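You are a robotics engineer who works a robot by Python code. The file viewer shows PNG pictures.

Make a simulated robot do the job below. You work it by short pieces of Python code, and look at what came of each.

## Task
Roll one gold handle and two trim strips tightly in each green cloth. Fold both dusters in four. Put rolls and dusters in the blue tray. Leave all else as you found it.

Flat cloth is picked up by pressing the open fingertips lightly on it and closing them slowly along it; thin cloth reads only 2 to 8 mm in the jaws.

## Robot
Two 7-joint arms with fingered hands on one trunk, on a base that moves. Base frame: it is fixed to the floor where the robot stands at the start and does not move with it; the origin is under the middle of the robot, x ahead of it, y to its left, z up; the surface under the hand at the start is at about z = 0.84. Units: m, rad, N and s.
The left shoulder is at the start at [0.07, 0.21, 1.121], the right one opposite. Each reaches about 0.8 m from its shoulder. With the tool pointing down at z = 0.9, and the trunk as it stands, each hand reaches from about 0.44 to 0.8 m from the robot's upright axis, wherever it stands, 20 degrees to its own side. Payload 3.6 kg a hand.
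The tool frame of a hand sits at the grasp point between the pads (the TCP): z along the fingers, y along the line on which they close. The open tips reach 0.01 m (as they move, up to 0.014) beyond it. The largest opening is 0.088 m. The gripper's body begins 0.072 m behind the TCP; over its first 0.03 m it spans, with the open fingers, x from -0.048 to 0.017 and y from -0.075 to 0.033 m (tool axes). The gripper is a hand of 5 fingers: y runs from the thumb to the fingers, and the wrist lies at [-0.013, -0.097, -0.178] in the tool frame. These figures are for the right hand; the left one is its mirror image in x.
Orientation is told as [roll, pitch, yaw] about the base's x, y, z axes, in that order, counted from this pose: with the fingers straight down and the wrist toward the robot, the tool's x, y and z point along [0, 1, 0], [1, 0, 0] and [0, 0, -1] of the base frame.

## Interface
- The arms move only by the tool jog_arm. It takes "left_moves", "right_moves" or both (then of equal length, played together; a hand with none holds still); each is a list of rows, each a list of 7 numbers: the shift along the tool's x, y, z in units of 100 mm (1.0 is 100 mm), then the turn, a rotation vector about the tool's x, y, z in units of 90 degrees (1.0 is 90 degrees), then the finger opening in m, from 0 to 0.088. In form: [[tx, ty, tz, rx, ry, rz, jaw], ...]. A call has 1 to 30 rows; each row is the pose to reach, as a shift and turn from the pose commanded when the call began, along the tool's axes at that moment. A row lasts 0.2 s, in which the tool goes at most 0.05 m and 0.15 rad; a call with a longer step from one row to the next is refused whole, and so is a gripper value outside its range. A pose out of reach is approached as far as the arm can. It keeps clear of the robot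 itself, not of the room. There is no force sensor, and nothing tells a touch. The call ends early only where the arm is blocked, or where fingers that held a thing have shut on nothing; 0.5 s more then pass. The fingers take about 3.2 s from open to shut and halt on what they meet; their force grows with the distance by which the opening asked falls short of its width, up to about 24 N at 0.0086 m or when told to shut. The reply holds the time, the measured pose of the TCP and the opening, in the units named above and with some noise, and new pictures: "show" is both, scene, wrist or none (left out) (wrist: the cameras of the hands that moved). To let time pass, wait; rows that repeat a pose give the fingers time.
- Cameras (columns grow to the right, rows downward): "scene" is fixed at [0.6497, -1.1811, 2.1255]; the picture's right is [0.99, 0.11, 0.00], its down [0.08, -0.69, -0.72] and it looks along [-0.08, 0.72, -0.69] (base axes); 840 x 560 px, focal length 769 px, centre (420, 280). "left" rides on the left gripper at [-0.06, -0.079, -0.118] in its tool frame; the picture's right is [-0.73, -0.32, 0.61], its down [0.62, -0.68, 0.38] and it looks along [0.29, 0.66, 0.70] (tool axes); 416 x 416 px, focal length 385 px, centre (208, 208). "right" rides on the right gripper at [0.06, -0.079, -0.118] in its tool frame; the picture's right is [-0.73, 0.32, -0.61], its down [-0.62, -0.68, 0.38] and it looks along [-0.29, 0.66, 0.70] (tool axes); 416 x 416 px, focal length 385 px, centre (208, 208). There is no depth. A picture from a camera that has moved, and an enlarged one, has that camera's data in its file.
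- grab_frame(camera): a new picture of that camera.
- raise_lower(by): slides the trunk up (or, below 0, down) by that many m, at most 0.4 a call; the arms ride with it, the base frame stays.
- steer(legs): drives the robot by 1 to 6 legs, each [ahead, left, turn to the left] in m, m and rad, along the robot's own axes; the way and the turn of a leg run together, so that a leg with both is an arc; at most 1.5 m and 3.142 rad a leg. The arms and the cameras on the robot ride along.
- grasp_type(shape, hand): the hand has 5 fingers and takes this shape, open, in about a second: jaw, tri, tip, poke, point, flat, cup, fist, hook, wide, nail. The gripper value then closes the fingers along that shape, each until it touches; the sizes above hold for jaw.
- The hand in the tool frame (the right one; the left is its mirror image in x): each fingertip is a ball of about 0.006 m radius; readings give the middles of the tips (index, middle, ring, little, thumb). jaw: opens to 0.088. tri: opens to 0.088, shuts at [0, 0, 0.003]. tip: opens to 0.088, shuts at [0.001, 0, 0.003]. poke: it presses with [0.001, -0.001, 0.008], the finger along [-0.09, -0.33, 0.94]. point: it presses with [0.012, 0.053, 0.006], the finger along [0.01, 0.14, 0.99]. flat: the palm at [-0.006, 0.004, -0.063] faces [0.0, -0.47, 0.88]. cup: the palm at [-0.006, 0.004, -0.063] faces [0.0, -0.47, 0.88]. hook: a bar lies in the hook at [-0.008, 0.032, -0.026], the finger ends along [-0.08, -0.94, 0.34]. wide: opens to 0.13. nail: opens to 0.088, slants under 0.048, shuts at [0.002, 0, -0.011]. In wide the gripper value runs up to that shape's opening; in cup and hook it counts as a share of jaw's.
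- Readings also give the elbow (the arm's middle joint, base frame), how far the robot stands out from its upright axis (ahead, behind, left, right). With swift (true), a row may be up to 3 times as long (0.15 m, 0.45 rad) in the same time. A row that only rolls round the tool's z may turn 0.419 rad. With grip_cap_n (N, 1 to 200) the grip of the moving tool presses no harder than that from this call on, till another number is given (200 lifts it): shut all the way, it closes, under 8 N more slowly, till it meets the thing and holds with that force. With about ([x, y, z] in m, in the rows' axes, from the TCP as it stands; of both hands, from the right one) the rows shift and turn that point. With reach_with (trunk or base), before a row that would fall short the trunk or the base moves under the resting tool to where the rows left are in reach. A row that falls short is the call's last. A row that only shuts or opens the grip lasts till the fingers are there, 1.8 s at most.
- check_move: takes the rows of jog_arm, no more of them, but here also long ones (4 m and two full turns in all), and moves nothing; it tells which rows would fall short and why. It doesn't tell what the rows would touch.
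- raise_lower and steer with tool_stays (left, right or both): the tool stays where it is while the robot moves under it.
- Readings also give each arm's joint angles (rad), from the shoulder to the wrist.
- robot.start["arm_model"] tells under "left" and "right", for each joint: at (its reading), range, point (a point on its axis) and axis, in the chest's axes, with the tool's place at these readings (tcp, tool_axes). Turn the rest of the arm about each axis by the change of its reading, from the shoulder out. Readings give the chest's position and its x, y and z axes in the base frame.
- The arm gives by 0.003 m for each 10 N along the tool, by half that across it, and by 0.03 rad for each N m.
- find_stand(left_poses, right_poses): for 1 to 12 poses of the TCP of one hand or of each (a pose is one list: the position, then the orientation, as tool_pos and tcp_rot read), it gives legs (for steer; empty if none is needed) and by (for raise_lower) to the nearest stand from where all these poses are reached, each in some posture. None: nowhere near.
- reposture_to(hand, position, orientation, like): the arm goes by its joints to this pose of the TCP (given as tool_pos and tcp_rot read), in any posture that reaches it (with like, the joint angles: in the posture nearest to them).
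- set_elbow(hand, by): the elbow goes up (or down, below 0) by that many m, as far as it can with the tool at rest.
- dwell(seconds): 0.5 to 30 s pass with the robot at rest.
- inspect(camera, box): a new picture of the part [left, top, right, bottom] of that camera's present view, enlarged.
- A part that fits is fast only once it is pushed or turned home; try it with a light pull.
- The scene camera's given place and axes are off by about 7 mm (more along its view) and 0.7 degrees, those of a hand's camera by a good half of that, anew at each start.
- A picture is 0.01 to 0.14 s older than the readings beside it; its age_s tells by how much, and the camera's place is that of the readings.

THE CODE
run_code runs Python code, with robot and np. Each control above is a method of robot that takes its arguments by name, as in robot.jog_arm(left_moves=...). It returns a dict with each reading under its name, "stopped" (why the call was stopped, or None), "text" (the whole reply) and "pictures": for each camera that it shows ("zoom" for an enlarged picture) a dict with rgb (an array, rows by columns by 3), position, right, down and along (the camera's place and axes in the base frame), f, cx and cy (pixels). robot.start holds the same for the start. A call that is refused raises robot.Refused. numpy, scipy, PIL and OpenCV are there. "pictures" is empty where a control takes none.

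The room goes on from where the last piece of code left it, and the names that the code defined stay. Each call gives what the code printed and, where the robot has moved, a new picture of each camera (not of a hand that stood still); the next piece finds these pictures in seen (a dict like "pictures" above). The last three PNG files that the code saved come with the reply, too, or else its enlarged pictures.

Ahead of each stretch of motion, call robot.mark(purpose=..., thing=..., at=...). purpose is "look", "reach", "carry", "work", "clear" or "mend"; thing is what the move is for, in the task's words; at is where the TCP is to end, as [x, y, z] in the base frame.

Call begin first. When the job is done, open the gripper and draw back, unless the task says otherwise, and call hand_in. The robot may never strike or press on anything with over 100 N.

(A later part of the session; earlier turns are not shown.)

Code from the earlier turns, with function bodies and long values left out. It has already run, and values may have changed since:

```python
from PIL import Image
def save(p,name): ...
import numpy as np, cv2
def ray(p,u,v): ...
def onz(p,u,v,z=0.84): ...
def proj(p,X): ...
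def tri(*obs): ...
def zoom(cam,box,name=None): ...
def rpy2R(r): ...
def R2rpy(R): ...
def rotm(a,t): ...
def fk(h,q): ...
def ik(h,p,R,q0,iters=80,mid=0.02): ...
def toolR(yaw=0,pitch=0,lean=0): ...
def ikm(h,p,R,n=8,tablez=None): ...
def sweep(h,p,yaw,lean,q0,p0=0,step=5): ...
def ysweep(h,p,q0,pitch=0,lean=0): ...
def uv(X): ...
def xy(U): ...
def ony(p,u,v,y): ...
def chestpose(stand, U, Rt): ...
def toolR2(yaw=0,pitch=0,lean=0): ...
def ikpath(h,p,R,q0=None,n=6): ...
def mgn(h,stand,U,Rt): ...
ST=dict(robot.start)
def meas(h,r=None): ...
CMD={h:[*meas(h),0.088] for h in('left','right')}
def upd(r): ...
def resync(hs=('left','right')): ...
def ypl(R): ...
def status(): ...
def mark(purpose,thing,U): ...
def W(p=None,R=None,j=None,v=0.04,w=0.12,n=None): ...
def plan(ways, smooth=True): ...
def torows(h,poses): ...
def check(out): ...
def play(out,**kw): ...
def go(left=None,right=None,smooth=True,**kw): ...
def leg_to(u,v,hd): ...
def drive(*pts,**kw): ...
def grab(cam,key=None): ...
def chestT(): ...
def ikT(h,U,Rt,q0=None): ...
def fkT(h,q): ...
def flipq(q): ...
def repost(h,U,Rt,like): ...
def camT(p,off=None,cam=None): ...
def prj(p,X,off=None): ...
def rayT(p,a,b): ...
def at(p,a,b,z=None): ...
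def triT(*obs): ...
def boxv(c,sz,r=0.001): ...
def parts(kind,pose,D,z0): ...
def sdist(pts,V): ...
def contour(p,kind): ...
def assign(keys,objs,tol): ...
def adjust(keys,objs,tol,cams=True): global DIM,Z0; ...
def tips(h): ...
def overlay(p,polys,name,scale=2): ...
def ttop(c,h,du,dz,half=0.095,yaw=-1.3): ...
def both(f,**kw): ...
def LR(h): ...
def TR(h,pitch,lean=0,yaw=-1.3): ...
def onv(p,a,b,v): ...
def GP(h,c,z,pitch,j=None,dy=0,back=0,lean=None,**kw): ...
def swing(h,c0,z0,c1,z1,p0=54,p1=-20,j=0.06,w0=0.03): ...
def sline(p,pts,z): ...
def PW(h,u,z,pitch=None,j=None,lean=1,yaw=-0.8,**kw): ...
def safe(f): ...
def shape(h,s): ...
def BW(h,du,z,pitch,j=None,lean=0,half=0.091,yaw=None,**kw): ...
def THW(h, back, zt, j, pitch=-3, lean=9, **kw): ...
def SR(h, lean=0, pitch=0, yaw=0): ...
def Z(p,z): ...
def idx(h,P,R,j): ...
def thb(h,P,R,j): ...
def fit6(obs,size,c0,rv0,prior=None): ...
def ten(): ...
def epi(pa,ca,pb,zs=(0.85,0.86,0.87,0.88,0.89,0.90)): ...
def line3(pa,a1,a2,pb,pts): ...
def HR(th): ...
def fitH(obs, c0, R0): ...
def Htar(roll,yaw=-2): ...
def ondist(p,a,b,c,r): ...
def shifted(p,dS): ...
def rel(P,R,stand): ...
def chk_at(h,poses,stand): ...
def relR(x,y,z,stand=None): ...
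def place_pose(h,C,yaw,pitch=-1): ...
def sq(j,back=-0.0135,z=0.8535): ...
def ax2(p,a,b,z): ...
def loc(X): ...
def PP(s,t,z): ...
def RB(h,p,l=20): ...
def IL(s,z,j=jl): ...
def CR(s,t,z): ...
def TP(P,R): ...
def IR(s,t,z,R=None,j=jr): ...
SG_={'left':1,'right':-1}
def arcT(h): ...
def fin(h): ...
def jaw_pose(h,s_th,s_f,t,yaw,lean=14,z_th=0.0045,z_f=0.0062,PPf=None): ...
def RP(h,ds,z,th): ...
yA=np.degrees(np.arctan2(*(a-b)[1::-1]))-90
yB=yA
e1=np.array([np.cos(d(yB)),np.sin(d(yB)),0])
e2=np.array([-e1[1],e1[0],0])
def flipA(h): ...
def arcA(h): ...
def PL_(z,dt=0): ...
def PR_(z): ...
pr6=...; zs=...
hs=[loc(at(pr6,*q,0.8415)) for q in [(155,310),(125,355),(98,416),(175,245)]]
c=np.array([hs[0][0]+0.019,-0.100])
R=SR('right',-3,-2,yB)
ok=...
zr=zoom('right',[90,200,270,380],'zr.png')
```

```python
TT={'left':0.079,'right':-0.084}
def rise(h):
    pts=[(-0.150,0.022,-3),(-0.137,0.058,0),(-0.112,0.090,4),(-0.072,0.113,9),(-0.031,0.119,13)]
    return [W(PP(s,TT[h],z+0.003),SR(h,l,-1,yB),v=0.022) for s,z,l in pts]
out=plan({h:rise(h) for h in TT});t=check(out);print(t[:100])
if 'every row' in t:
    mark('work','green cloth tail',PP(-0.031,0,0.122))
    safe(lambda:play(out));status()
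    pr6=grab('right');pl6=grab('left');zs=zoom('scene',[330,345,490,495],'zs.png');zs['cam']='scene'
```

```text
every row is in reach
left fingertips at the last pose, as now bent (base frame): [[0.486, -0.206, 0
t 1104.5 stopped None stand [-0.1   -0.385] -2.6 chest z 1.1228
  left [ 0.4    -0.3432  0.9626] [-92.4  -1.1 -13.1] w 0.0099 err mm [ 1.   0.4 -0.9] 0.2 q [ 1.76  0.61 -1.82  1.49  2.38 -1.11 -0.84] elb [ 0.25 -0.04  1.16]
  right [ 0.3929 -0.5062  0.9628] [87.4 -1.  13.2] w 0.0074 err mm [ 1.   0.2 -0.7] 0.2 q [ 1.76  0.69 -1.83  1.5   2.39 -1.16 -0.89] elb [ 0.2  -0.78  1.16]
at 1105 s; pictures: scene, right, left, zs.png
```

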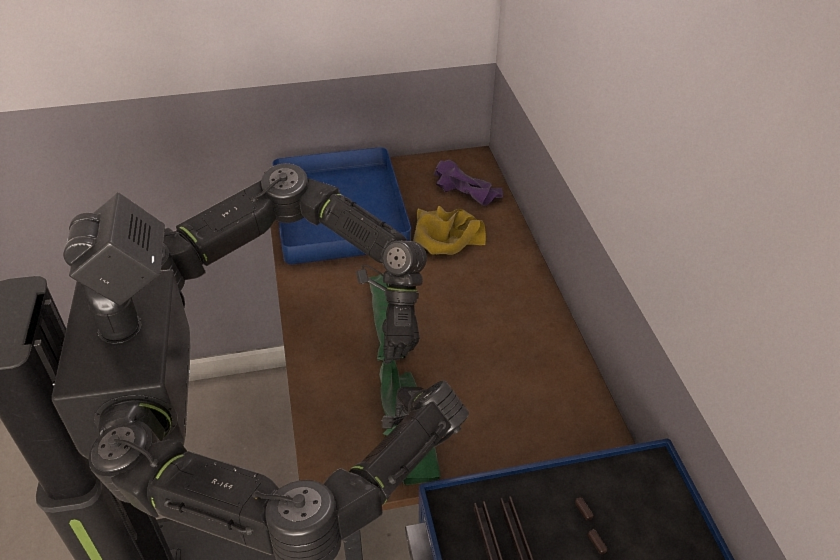

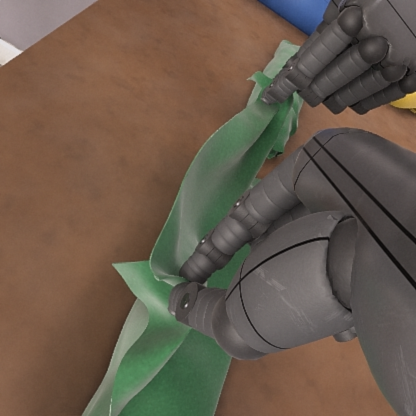

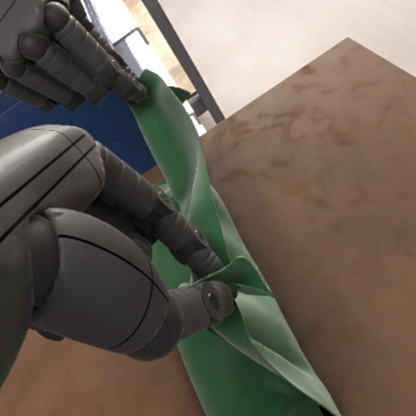

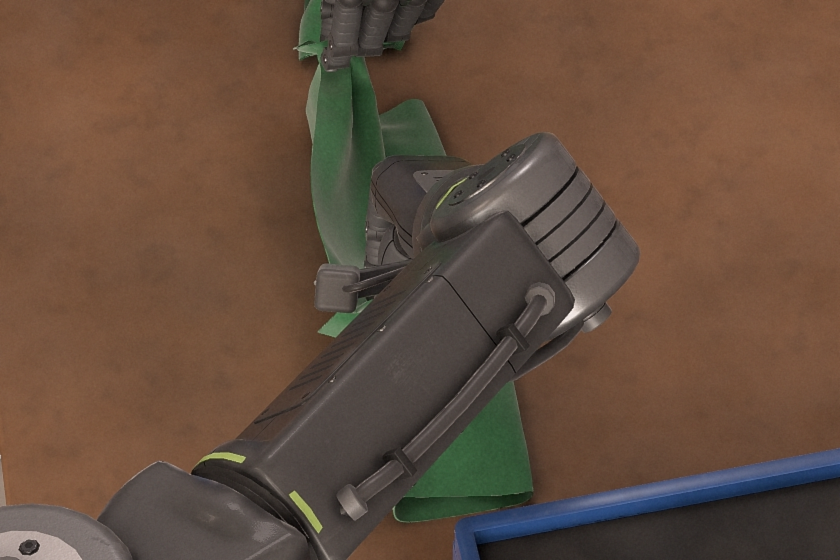

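```python
print(loc(at(zs,396,512,0.848)),loc(at(zs,533,495,0.848)))
def down(h):
    pts=[(0.013,0.108,15),(0.048,0.081,14),(0.067,0.05,12),(0.073,0.026,10),(0.073,0.015,9)]
    return [W(PP(s,TT[h],z+0.003),SR(h,l,-1,yB),v=0.018) for s,z,l in pts]
out=plan({h:down(h) for h in TT});t=check(out);print(t[:100])
if 'every row' in t:
    mark('work','green cloth tail',PP(0.073,0,0.018))
    safe(lambda:play(out));status()
    pr6=grab('right');pl6=grab('left');zs=zoom('scene',[330,345,490,495],'zs.png');zs['cam']='scene'
```

```text
[-0.0341 -0.1338  0.0065] [ 0.0365 -0.1362  0.0065]
every row is in reach
left fingertips at the last pose, as now bent (base frame): [[0.587, -0.177, 0
t 1108.2 stopped None stand [-0.1   -0.385] -2.6 chest z 1.1229
  left [ 0.5027 -0.3481  0.8594] [-92.3  -0.9  -9.1] w 0.0099 err mm [-0.2  0.  -0.1] 0.1 q [ 1.48  0.29 -1.76  0.78  2.36 -1.23 -1.23] elb [ 0.28 -0.13  1.09]
  right [ 0.4956 -0.5104  0.8592] [87.3 -0.9  8.9] w 0.0074 err mm [-0.1  0.5 -0.3] 0.1 q [ 1.51  0.36 -1.82  0.8   2.42 -1.24 -1.29] elb [ 0.25 -0.69  1.1 ]
at 1108 s; pictures: scene, right, left, zs.png
```

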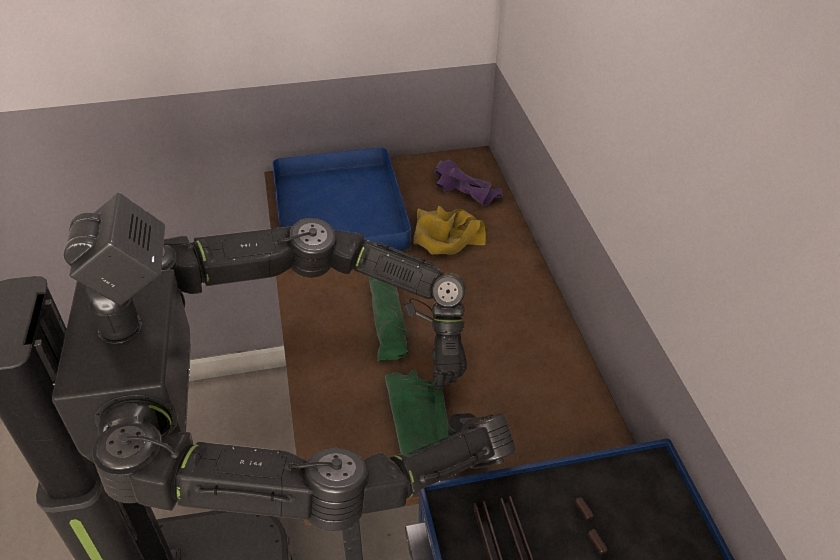

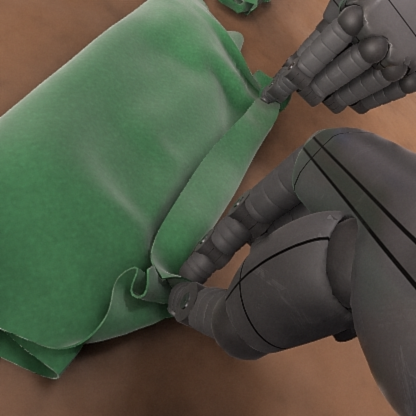

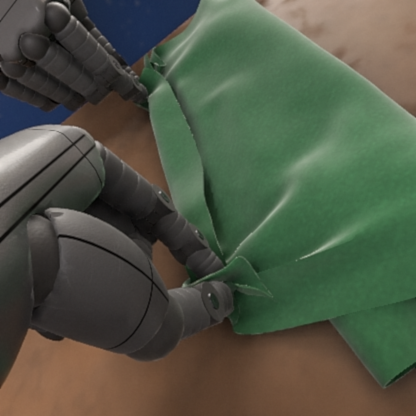

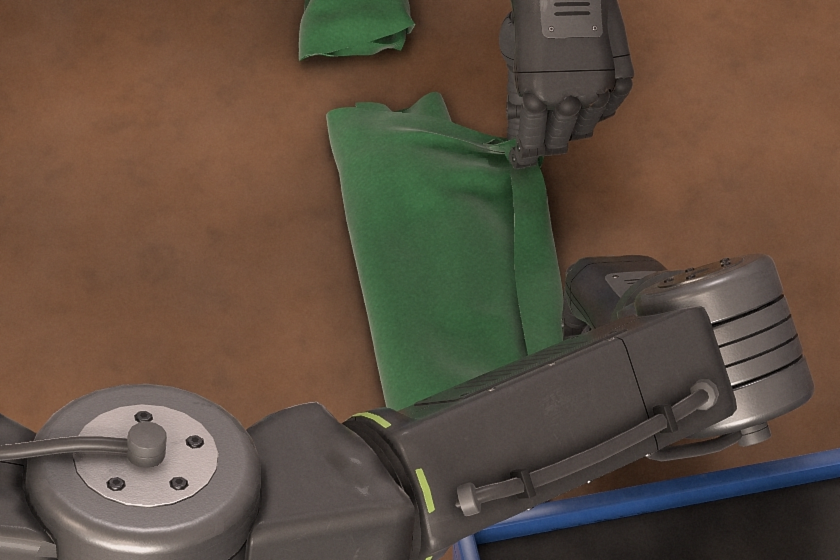

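```python
print([loc(at(zs,*q,0.849)) for q in [(328,120),(345,215),(368,320),(385,400)]])
safe(lambda:both(lambda h:[W(PP(0.081,TT[h],0.016),SR(h,7,-1,yB),v=0.004)]))
pr6=grab('right');pl6=grab('left');zs=zoom('scene',[330,345,490,495],'zs.png');zs['cam']='scene'
```

```text
[array([-0.0319,  0.1232,  0.0075]), array([-0.0322,  0.055 ,  0.0075]), array([-0.0303, -0.0163,  0.0075]), array([-0.0292, -0.0676,  0.0075])]
at 1109 s; pictures: scene, right, left, zs.png
```

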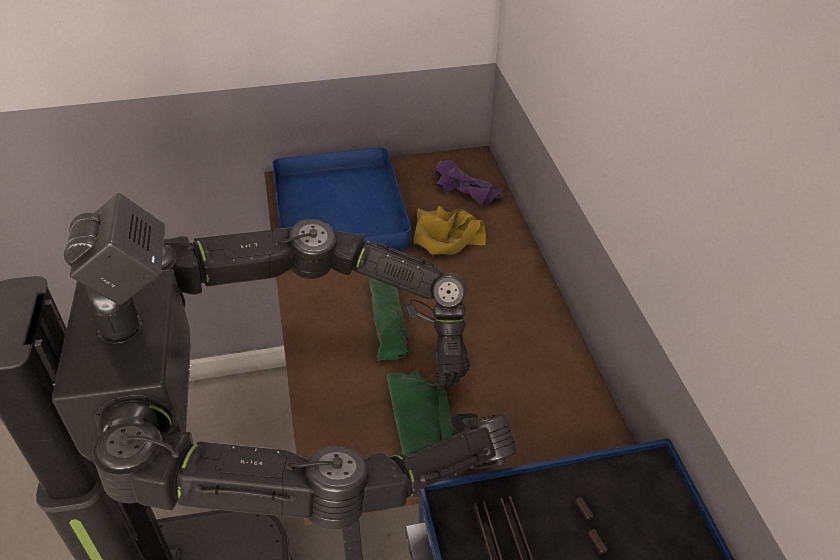

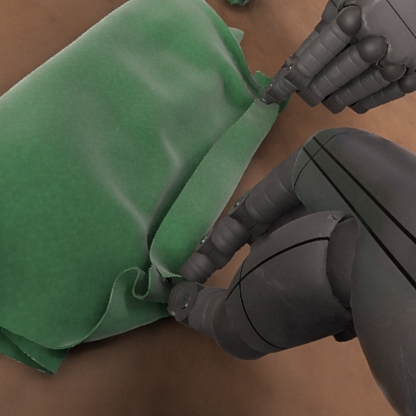

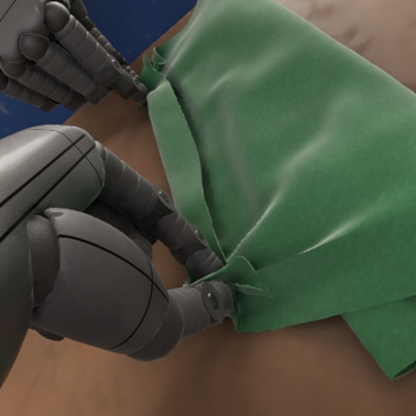

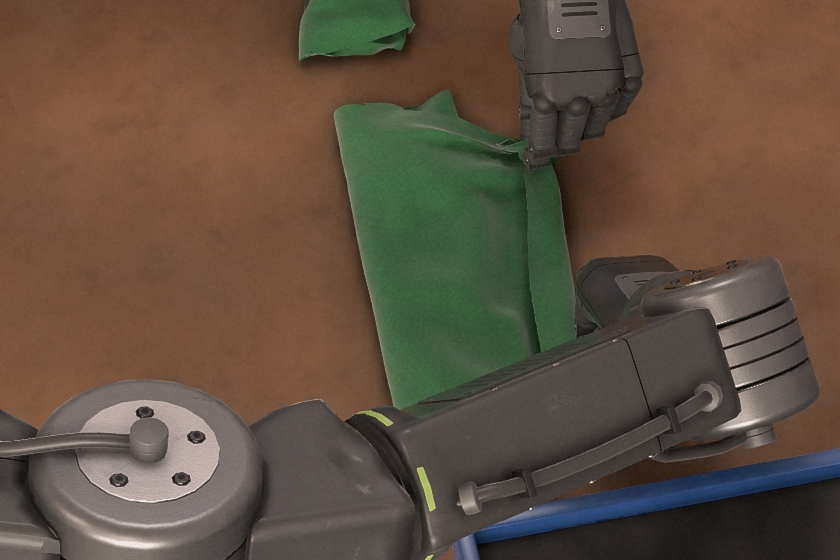

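```python
mark('clear','green cloth tail',PP(0.0,0,0.10))
both(lambda h:[W(CMD[h][0]+[0,0,-0.002],j=0.024,n=3)])
out=plan({h:[W(CMD[h][0]+e1*0.018+[0,0,0.008],SR(h,2,-1,yB),v=0.01),W(PP(0.09,TT[h],0.065),SR(h,0,-1,yB),v=0.025),W(PP(0.0,SG_[h]*0.085,0.11),TR(h,0,15,yB),0.04,w=0.14)] for h in TT})
t=check(out);print(t[:200])
if 'every row' in t:
    safe(lambda:play(out));shape('left','jaw');shape('right','jaw');status()
    pr7=grab('right');pl7=grab('left');zs=zoom('scene',[345,355,485,495],'zs.png');zs['cam']='scene'
```

```text
every row is in reach
left fingertips at the last pose, as now bent (base frame): [[0.533, -0.181, 0.949], [0.508, -0.169, 0.988], [0.5, -0.155, 0.992], [0.496, -0.145, 0.994], [0.498, -0.19, 0.95]]
r
left jaw 0.0806 [[-0.0054, 0.0482, 0.003], [0.0087, 0.0447, 0.0038], [0.0229, 0.0439, 0.0019], [0.0363, 0.0394, -0.0119], [-0.0006, -0.05, 0.0008]]
right jaw 0.0865 [[0.0047, 0.0492, 0.0025], [-0.0086, 0.0471, 0.0038], [-0.0244, 0.0432, 0.0012], [-0.036, 0.0406, -0.0116], [0.0001, -0.0497, 0.0018]]
t 1116.4 stopped None stand [-0.1   -0.385] -2.6 chest z 1.1235
  left [ 0.4299 -0.3385  0.952 ] [ -2.5  -0.1 -15.1] w 0.0822 err mm [-0.4  0.4  0.5] 0.1 q [ 2.1   0.61 -2.22  2.03  1.08 -0.79  1.77] elb [ 0.22 -0.03  1.24]
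  right [ 0.4223 -0.509   0.952 ] [-2.6 -0.2 15. ] w 0.0865 err mm [-0.5 -0.2  0.5] 0.2 q [ 2.09  0.72 -2.21  2.05  1.08 -0.79  1.67] elb [ 0.17 -0.79  1.23]
at 1116 s; pictures: scene, right, left, zs.png
```

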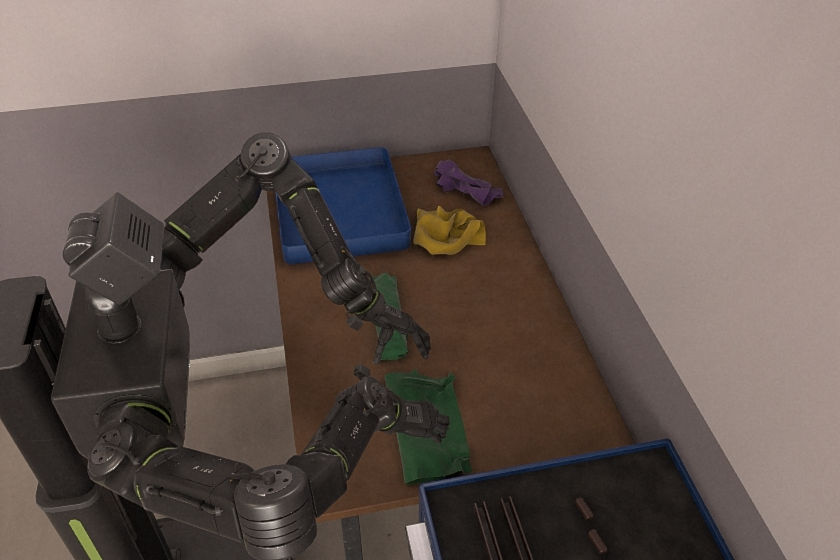

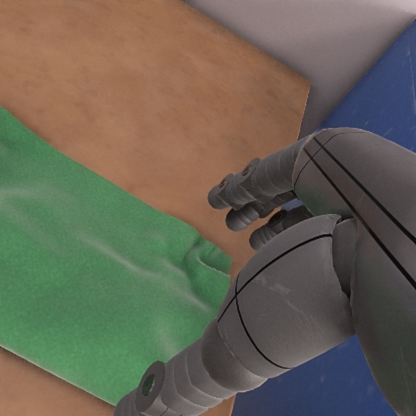

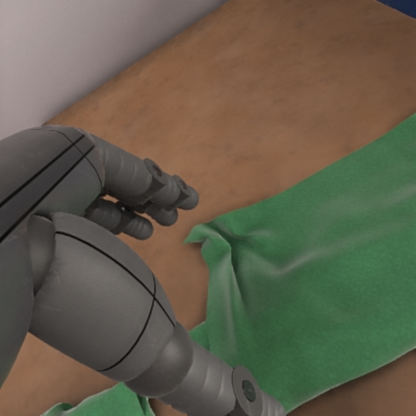

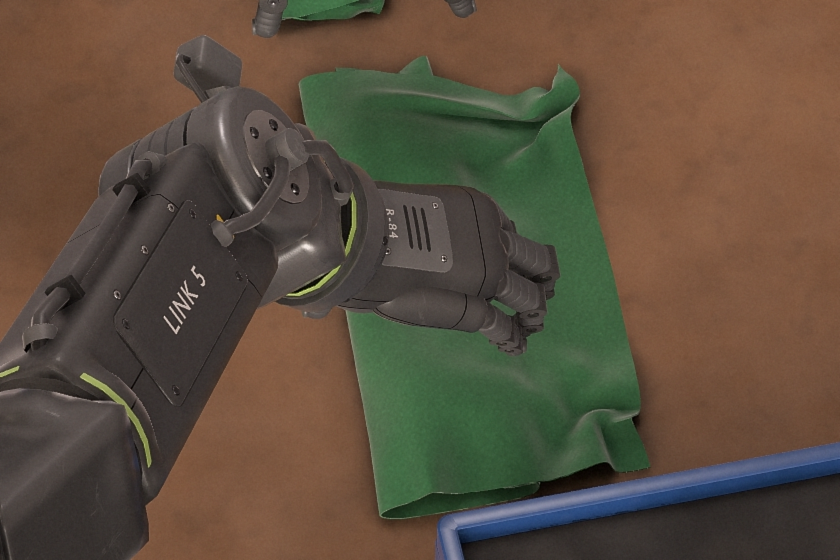

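```python
print('rear',[loc(at(zs,*q,0.848)) for q in [(299,85),(304,125),(352,340),(368,440),(380,515)]],[loc(at(pr7,*q,0.846)) for q in [(0,347),(110,405)]],[loc(at(pl7,*q,0.846)) for q in [(285,413),(416,352)]])
print('hem',[loc(at(zs,*q,0.843)) for q in [(580,97),(575,130),(605,250),(630,360),(640,410),(650,468)]])
print('inner front',loc(at(zs,428,57,0.85)),loc(at(zs,540,484,0.847)),'left edge',[loc(at(zs,*q,0.858)) for q in [(340,68),(400,73),(450,80),(510,97)]])
```

```text
rear [array([-0.0328,  0.1267,  0.0065]), array([-0.034 ,  0.0995,  0.0065]), array([-0.0299, -0.0381,  0.0065]), array([-0.0311, -0.0961,  0.0065]), array([-0.032 , -0.1377,  0.0065])] [array([-0.0295, -0.0229,  0.0045]), array([-0.0301, -0.0893,  0.0045])] [array([-0.0294,  0.0966,  0.0045]), array([-0.0316,  0.0203,  0.0045])]
hem [array([0.1147, 0.0966, 0.0015]), array([0.1075, 0.0753, 0.0015]), array([ 0.1067, -0.0031,  0.0015]), array([ 0.1048, -0.0702,  0.0015]), array([ 0.1033, -0.0993,  0.0015]), array([ 0.1009, -0.1319,  0.0015])]
inner front [0.0383 0.1321 0.0085] [ 0.0463 -0.1337  0.0055] left edge [array([-0.0104,  0.1263,  0.0165]), array([0.0205, 0.1174, 0.0165]), array([0.046 , 0.1081, 0.0165]), array([0.0752, 0.0914, 0.0165])]
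at 1116 s; pictures: none, as the robot has not moved
```

```python
G={'left':jaw_pose('left',-0.041,0.042,0.076,yB,z_f=0.0075),'right':jaw_pose('right',-0.040,0.045,-0.079,yB,z_f=0.0075)}
print([(loc(G[h][0]),G[h][2:]) for h in G])
out=plan({h:[W(G[h][0]+[0,0,0.04],G[h][1],G[h][2],v=0.03),W(n=1),W(G[h][0],v=0.008)] for h in G},smooth=False)
t=check(out);print(t[:100])
if 'every row' in t:
    mark('reach','roll',PP(0,0,0.008))
    ok=safe(lambda:play(out));print(ten(),loc(tips('left')[[0,1,2,4]]),loc(tips('right')[[0,1,2,4]]))
    pr7=grab('right');pl7=grab('left');zs=zoom('scene',[345,355,485,495],'zs.png');zs['cam']='scene'
```

```text
[(array([0.0002, 0.0764, 0.0097]), (0.07100000000000001, np.float64(-5.25))), (array([ 0.0022, -0.0794,  0.0097]), (0.073, np.float64(-5.0)))]
every row is in reach
left fingertips at the last pose, as now bent (base frame): [[0.565, -0.185, 0
[array([-1.3,  0.1,  2.3]), array([-1.9,  0.6,  2.3])] [[ 0.0404  0.0703  0.0131]
 [ 0.0411  0.0851  0.0108]
 [ 0.0411  0.0986  0.0106]
 [-0.0422  0.0765  0.0054]] [[ 0.0372 -0.0724  0.0097]
 [ 0.0381 -0.0871  0.0096]
 [ 0.0401 -0.101   0.0095]
 [-0.0293 -0.0768  0.0062]]
at 1119 s; pictures: scene, right, left, zs.png
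```

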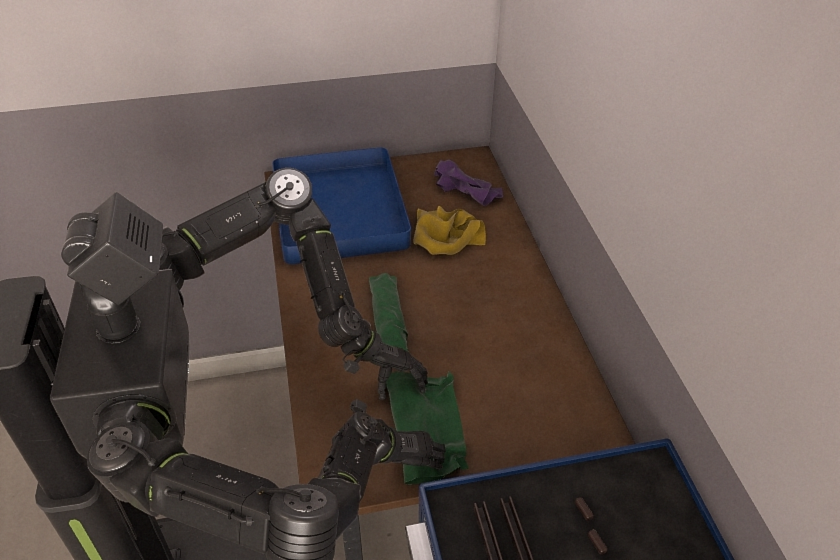

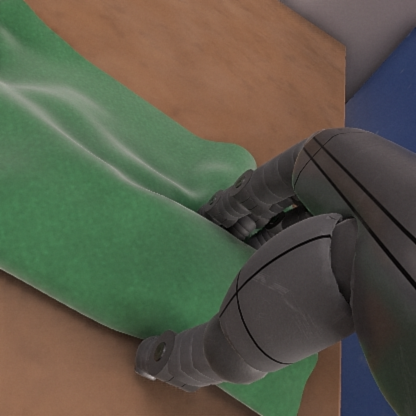

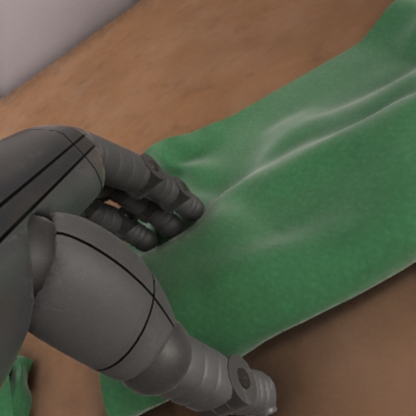

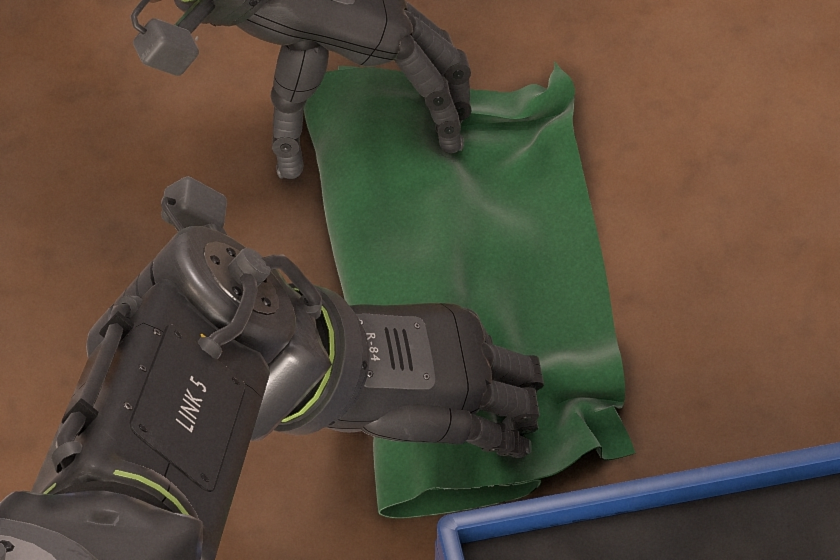

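```python
resync()
go(left=[W(CMD['left'][0]+e1*0.002,j=0.04,n=8),W(n=2)],right=[W(CMD['right'][0]+e1*0.001,j=0.04),W()],smooth=False,grip_cap_n=10)
print(ST['left_grip_width'],ST['right_grip_width'],ten());print(loc(tips('left')[[0,1,2,4]]),loc(tips('right')[[0,1,2,4]]))
mark('work','roll',PP(0,0,0.03))
safe(lambda:both(lambda h:[W(CMD[h][0]+[0,0,0.018],v=0.006)]))
status()
pr7=grab('right');pl7=grab('left');zs=zoom('scene',[345,355,485,495],'zs.png');zs['cam']='scene'
```

```text
0.0487 0.0521 [array([ 0.5, -0.1, -0.2]), array([ 1. , -0.5, -0.9])]
[[ 0.0332  0.0709  0.0121]
 [ 0.0339  0.084   0.01  ]
 [ 0.033   0.0982  0.0089]
 [-0.0277  0.0742  0.0065]] [[ 0.0377 -0.074   0.011 ]
 [ 0.0379 -0.0876  0.0092]
 [ 0.0377 -0.1019  0.009 ]
 [-0.0251 -0.0788  0.0054]]
t 1125.4 stopped None stand [-0.1   -0.385] -2.6 chest z 1.1234
  left [ 0.4308 -0.3474  0.8698] [ -2.6  -5.4 -14. ] w 0.0344 err mm [ 0.   0.1 -1.7] 0.2 q [ 1.8   0.59 -2.16  2.02  0.63 -0.9   1.97] elb [ 0.25 -0.04  1.17]
  right [ 0.4253 -0.5032  0.87  ] [-2.4 -5.  14.1] w 0.036 err mm [ 0.9 -0.5 -1.5] 0.3 q [ 1.83  0.69 -2.2   2.04  0.63 -0.84  1.92] elb [ 0.2  -0.79  1.17]
at 1125 s; pictures: scene, right, left, zs.png
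```

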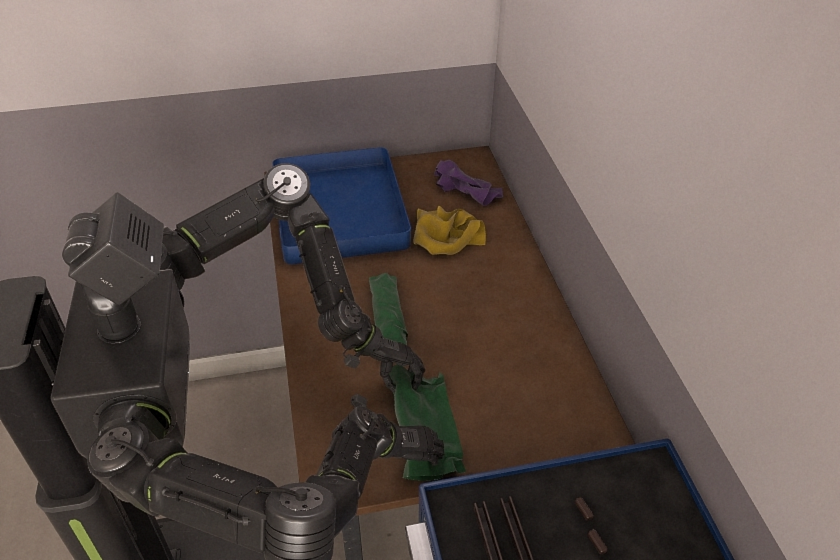

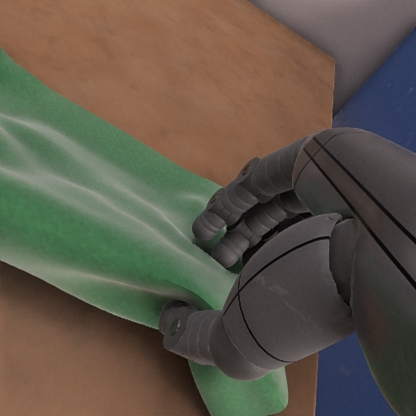

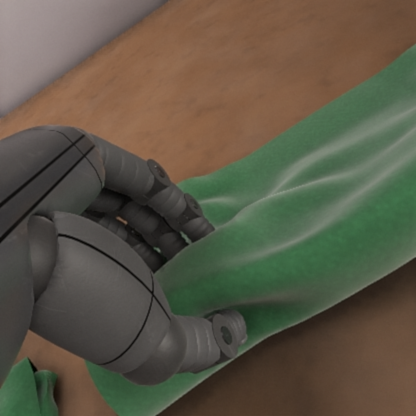

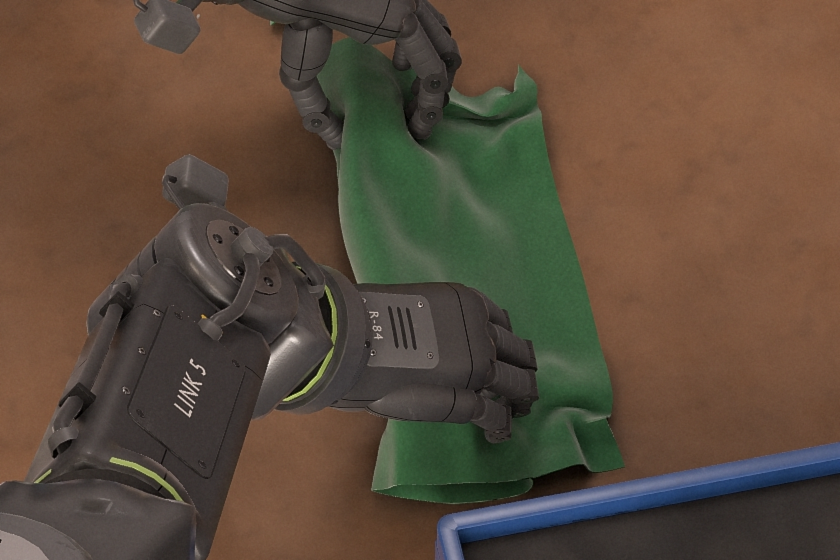

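```python
import inspect as _i
print(status())
z=zoom('scene',[345,355,485,495],'zA.png')
pl=grab('left'); pr=grab('right')
save(pl,'l.png'); save(pr,'r.png')
```

```text
t 1125.4 stopped None stand [-0.1   -0.385] -2.6 chest z 1.1234
  left [ 0.4308 -0.3474  0.8698] [ -2.6  -5.4 -14. ] w 0.0344 err mm [ 0.   0.1 -1.7] 0.2 q [ 1.8   0.59 -2.16  2.02  0.63 -0.9   1.97] elb [ 0.25 -0.04  1.17]
  right [ 0.4253 -0.5032  0.87  ] [-2.4 -5.  14.1] w 0.036 err mm [ 0.9 -0.5 -1.5] 0.3 q [ 1.83  0.69 -2.2   2.04  0.63 -0.84  1.92] elb [ 0.2  -0.79  1.17]
None
at 1127 s; pictures: zA.png, l.png, r.png
```

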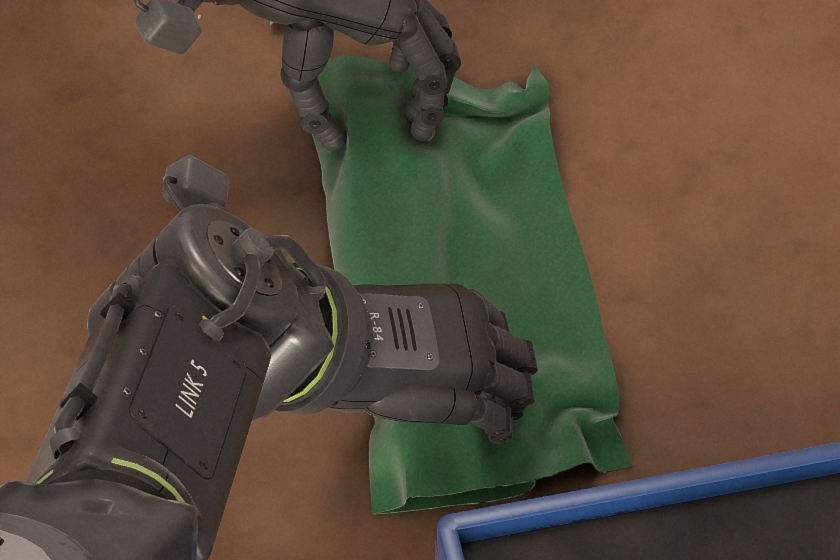

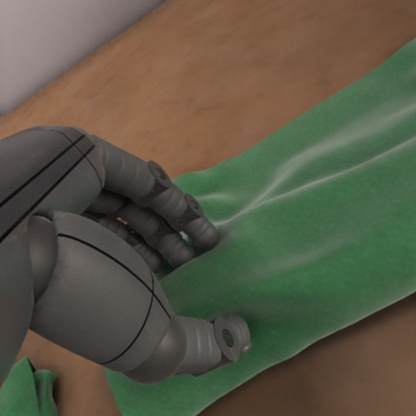

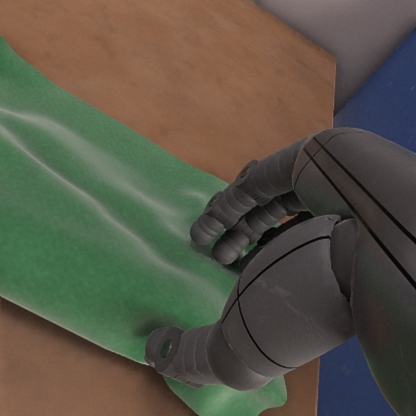

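```python
z1=zoom('scene',[395,455,475,495],'z1.png'); z1['cam']='scene'
z2=zoom('scene',[385,355,455,410],'z2.png'); z2['cam']='scene'
ps=grab('scene'); save(ps,'s.png')
for h in ('left','right'):
    print(h,[loc(t).tolist() for t in tips(h)])
print(CMD['left'][2],CMD['right'][2])
```

```text
left [[0.0239, 0.0708, 0.029], [0.0259, 0.0852, 0.026], [0.0301, 0.0988, 0.0253], [0.0228, 0.114, 0.0316], [-0.0174, 0.0757, 0.0247]]
right [[0.0314, -0.0736, 0.0297], [0.0274, -0.0872, 0.0257], [0.0338, -0.1018, 0.0257], [0.0283, -0.1162, 0.0317], [-0.0112, -0.0784, 0.0267]]
0.04 0.04
at 1127 s; pictures: z1.png, z2.png, s.png
```

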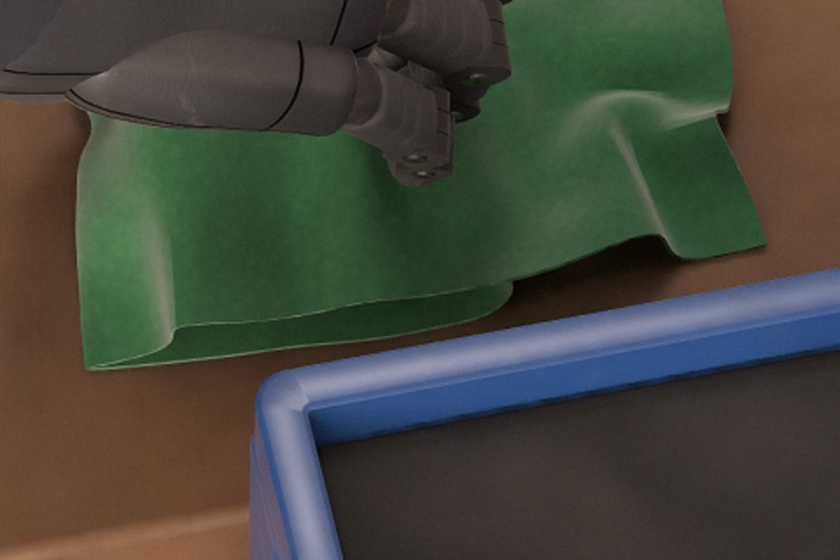

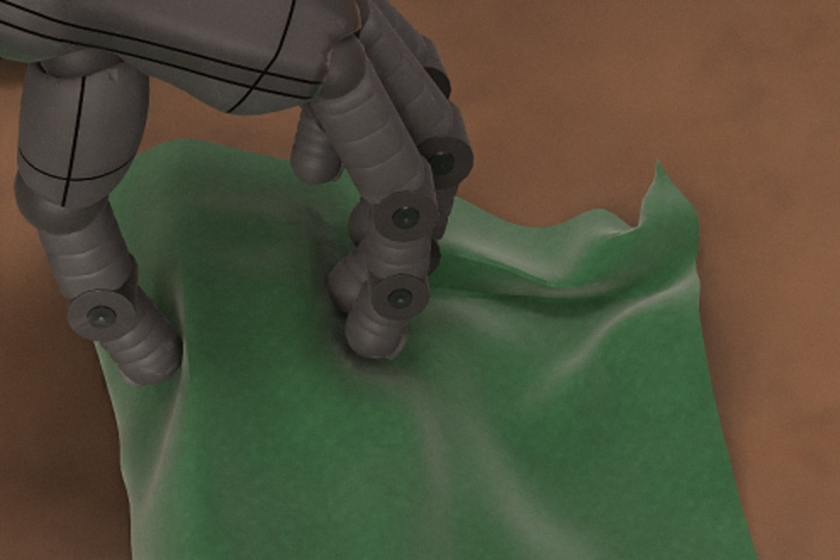

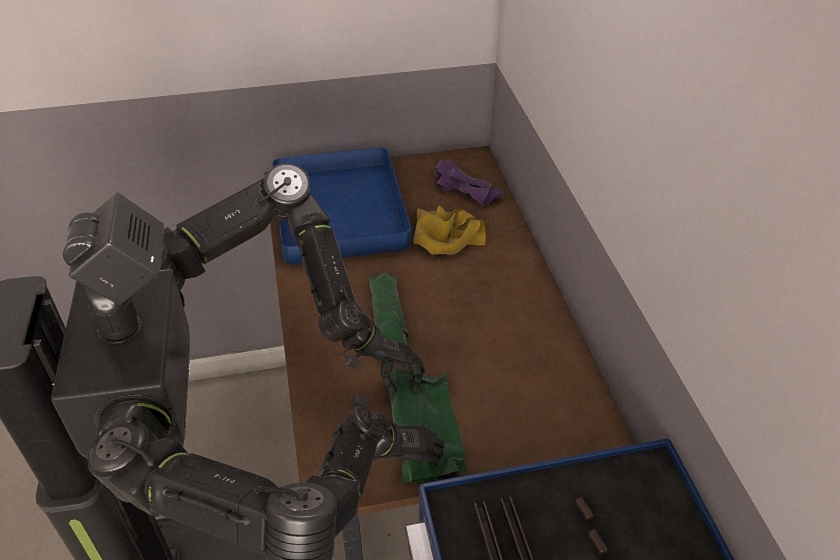

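```python
z['cam']='scene'
for zz in (0.842,0.852,0.862):
    print(zz,'rear mid',loc(at(z,330,230,zz)),'rear right end',loc(at(z1,87,368,zz)),'front fold',loc(at(z1,512,290,zz)),'ridge',loc(at(z1,175,328,zz)))
for zz in (0.842,0.852,0.862):
    print(zz,'L cam edge',loc(at(pl,300,352,zz)),loc(at(pl,400,298,zz)),'R cam edge',loc(at(pr,20,305,zz)),loc(at(pr,120,352,zz)))
print('camL',loc(rayT(pl,208,208)[0]),'scene',loc(rayT(z,208,208)[0]))
zl=zoom('left',[150,200,416,416],'zl.png'); zr=zoom('right',[0,200,266,416],'zr.png')
```

```text
0.842 rear mid [-0.0301  0.0343  0.0005] rear right end [-0.0346 -0.1327  0.0005] front fold [ 0.0447 -0.1302  0.0005] ridge [-0.0174 -0.1273  0.0005]
0.852 rear mid [-0.031   0.027   0.0105] rear right end [-0.0354 -0.1387  0.0105] front fold [ 0.0432 -0.1363  0.0105] ridge [-0.0184 -0.1334  0.0105]
0.862 rear mid [-0.0319  0.0197  0.0205] rear right end [-0.0363 -0.1447  0.0205] front fold [ 0.0417 -0.1423  0.0205] ridge [-0.0194 -0.1394  0.0205]
0.842 L cam edge [-0.0273  0.0594  0.0005] [-0.0271  0.0179  0.0005] R cam edge [-0.027  -0.0267  0.0005] [-0.0247 -0.0678  0.0005]
0.852 L cam edge [-0.0315  0.0584  0.0105] [-0.0314  0.0197  0.0105] R cam edge [-0.031  -0.0284  0.0105] [-0.0289 -0.0667  0.0105]
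0.862 L cam edge [-0.0358  0.0574  0.0205] [-0.0356  0.0216  0.0205] R cam edge [-0.0351 -0.0301  0.0205] [-0.033  -0.0656  0.0205]
camL [-0.0889  0.0447  0.1457] scene [-0.145  -0.9128  1.2982]
at 1127 s; pictures: zl.png, zr.png
```

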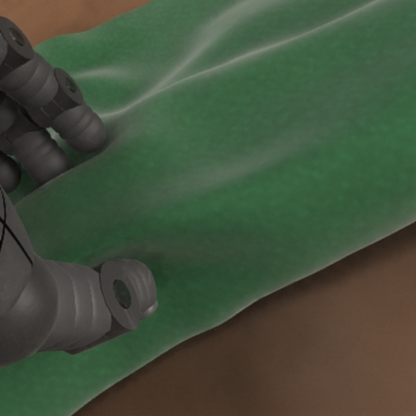

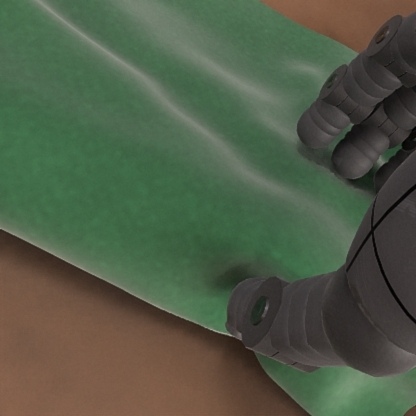

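```python
for k in ['G','GL','GR','GB','ROLLB','PA','yA','HB','HS']:
    print(k, globals()[k])
im=[Image.open(f).convert('RGB') for f in ['zS.png','zS1.png','zS2.png','zs.png']] if 'Image' in globals() else None
from PIL import Image
im=[Image.open(f).convert('RGB').resize((600,400)) for f in ['zS.png','zs9.png','r0.png','zs.png']]
M=Image.new('RGB',(1200,800))
for i,a in enumerate(im): M.paste(a,((i%2)*600,(i//2)*400))
M.save('m.png')
```

```text
G {'left': (array([ 0.4301, -0.3476,  0.8512]), array([[ 0.0646,  0.9948,  0.0781],
       [ 0.9684, -0.0436, -0.2456],
       [-0.2409,  0.0915, -0.9662]]), 0.07100000000000001, np.float64(-5.25)), 'right': (array([ 0.4253, -0.5032,  0.8512]), array([[ 0.0215,  0.9952,  0.0951],
       [ 0.9703, -0.0437,  0.238 ],
       [ 0.241 ,  0.0872, -0.9666]]), 0.073, np.float64(-5.0))}
GL (array([ 0.4177, -0.0456,  0.8507]), array([[ 0.1122,  0.992 ,  0.057 ],
       [ 0.964 , -0.0948, -0.2485],
       [-0.2411,  0.0828, -0.967 ]]), 0.0655, np.float64(-4.75))
GR (array([ 0.409 , -0.2023,  0.8505]), array([[ 0.0755,  0.993 ,  0.0904],
       [ 0.9675, -0.0949,  0.2344],
       [ 0.2413,  0.0698, -0.9679]]), 0.0765, np.float64(-4.0))
GB {'left': (array([-0.0022,  0.0767,  0.0253]), array([[ 0.1126,  0.9921,  0.056 ],
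       [ 0.964 , -0.0954, -0.2481],
       [-0.2408,  0.0819, -0.9671]])), 'right': (array([ 0.0034, -0.0794,  0.0257]), array([[ 0.0762,  0.9931,  0.0891],
       [ 0.9665, -0.0955,  0.238 ],
       [ 0.2449,  0.0679, -0.9672]]))}
ROLLB {'PB': array([ 0.4097, -0.1224,  0.8415]), 'yB': np.float64(-6.656455132498905)}
PA [ 0.4265 -0.4238  0.8415]
yA -2.5117735116996442
HB [ 0.4027 -0.1165  0.8615]
HS {'right': (array([-0.0012, -0.0031,  0.0093]), array([0.9929, 0.1181, 0.0105])), 'left': (array([ 0.0068, -0.0074,  0.0051]), array([ 0.9946, -0.0725, -0.074 ]))}
at 1127 s; pictures: m.png
```

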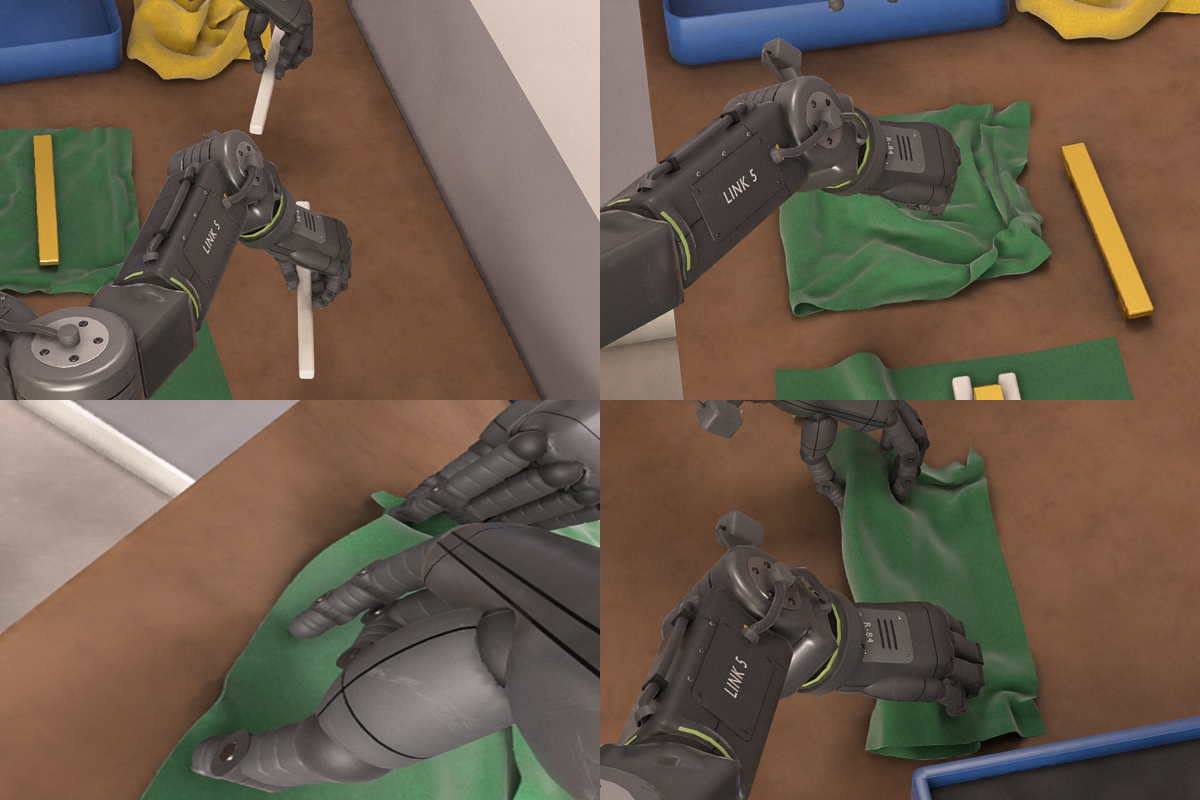

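```python
print('rear at left thumb',loc(at(z2,100,350,0.852)),loc(at(z2,125,450,0.852)), 'rear at right',loc(at(z1,78,170,0.852)))
G={}
for h,sth in (('left',-0.044),('right',-0.042)):
    G[h]=jaw_pose(h,sth,0.055,SG_[h]*0.078,yA,lean=14,z_th=0.0035,z_f=0.006)
    print(h,loc(G[h][0]),G[h][2],G[h][3])
resync()
def way(h):
    p,R,j,_=G[h]
    return [W(CMD[h][0]+[0,0,0.008],None,0.05,n=2),W(p+[0,0,0.026],R,j,n=6),W(p+[0,0,0.024],R,j,n=2),W(p,R,j,v=0.006),W(n=1)]
out=plan({h:way(h) for h in G});print(check(out))
```

```text
rear at left thumb [-0.0302  0.0872  0.0105] [-0.029   0.061   0.0105] rear at right [-0.0305 -0.0978  0.0105]
left [0.0053 0.0784 0.0084] 0.08700000000000001 -4.0
right [ 0.0063 -0.0784  0.0085] 0.085 -4.25
every row is in reach
left fingertips at the last pose, as now bent (base frame): [[0.548, -0.189, 0.848], [0.544, -0.175, 0.846], [0.545, -0.16, 0.846], [0.532, -0.148, 0.852], [0.504, -0.196, 0.845]]
right fingertips at the last pose, as now bent (base frame): [[0.591, -0.327, 0.849], [0.596, -0.34, 0.846], [0.599, -0.354, 0.845], [0.604, -0.368, 0.852], [0.542, -0.346, 0.844]]
at 1127 s; pictures: scene, right
```

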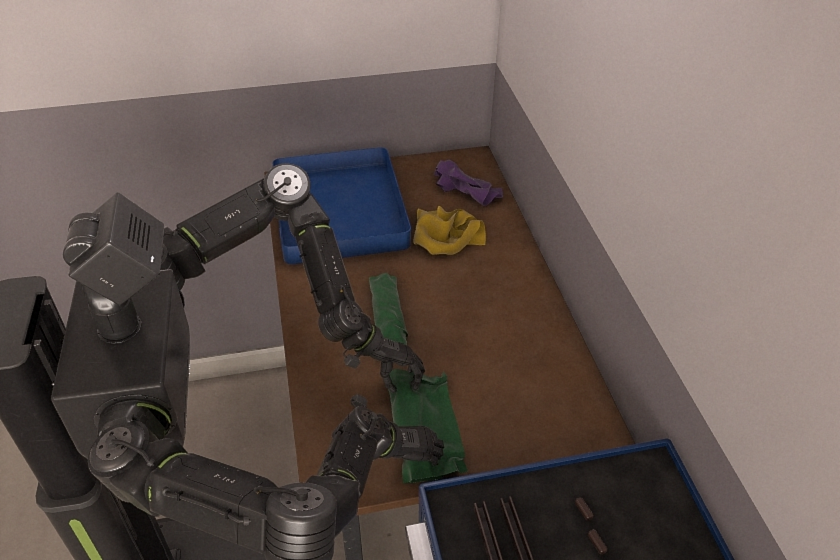

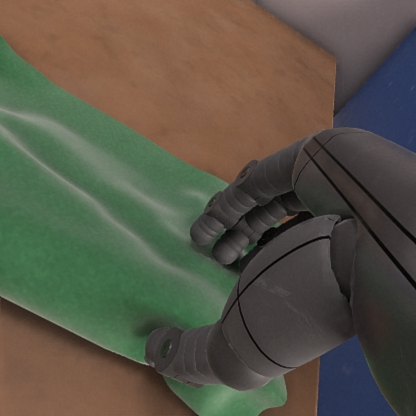

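```python
mark('mend','green cloth roll',G['left'][0])
ok=safe(lambda:play(out));status()
for h in G: print(h,[loc(t).tolist() for t in tips(h)])
z=zoom('scene',[345,355,485,495],'zA.png');z['cam']='scene'
```

```text
t 1130.5 stopped None stand [-0.1   -0.385] -2.6 chest z 1.1225
  left [ 0.4356 -0.3461  0.8509] [ -2.7  -4.2 -13.9] w 0.0794 err mm [ 0.3 -0.3  1. ] 0.3 q [ 1.77  0.58 -2.17  1.97  0.62 -0.87  1.97] elb [ 0.25 -0.04  1.16]
  right [ 0.4295 -0.5016  0.8506] [-2.4 -4.3 14.2] w 0.0803 err mm [0.2 0.8 0.6] 0.2 q [ 1.77  0.68 -2.18  2.    0.61 -0.82  1.92] elb [ 0.2  -0.78  1.16]
left [[0.0546, 0.0719, 0.0119], [0.0558, 0.0858, 0.0086], [0.056, 0.1006, 0.0073], [0.0509, 0.1158, 0.0187], [-0.0431, 0.0784, 0.0051]]
right [[0.0547, -0.0719, 0.0098], [0.0546, -0.085, 0.0079], [0.0562, -0.1, 0.0072], [0.0506, -0.1146, 0.0168], [-0.043, -0.0771, 0.003]]
at 1130 s; pictures: scene, right, left, zA.png
```

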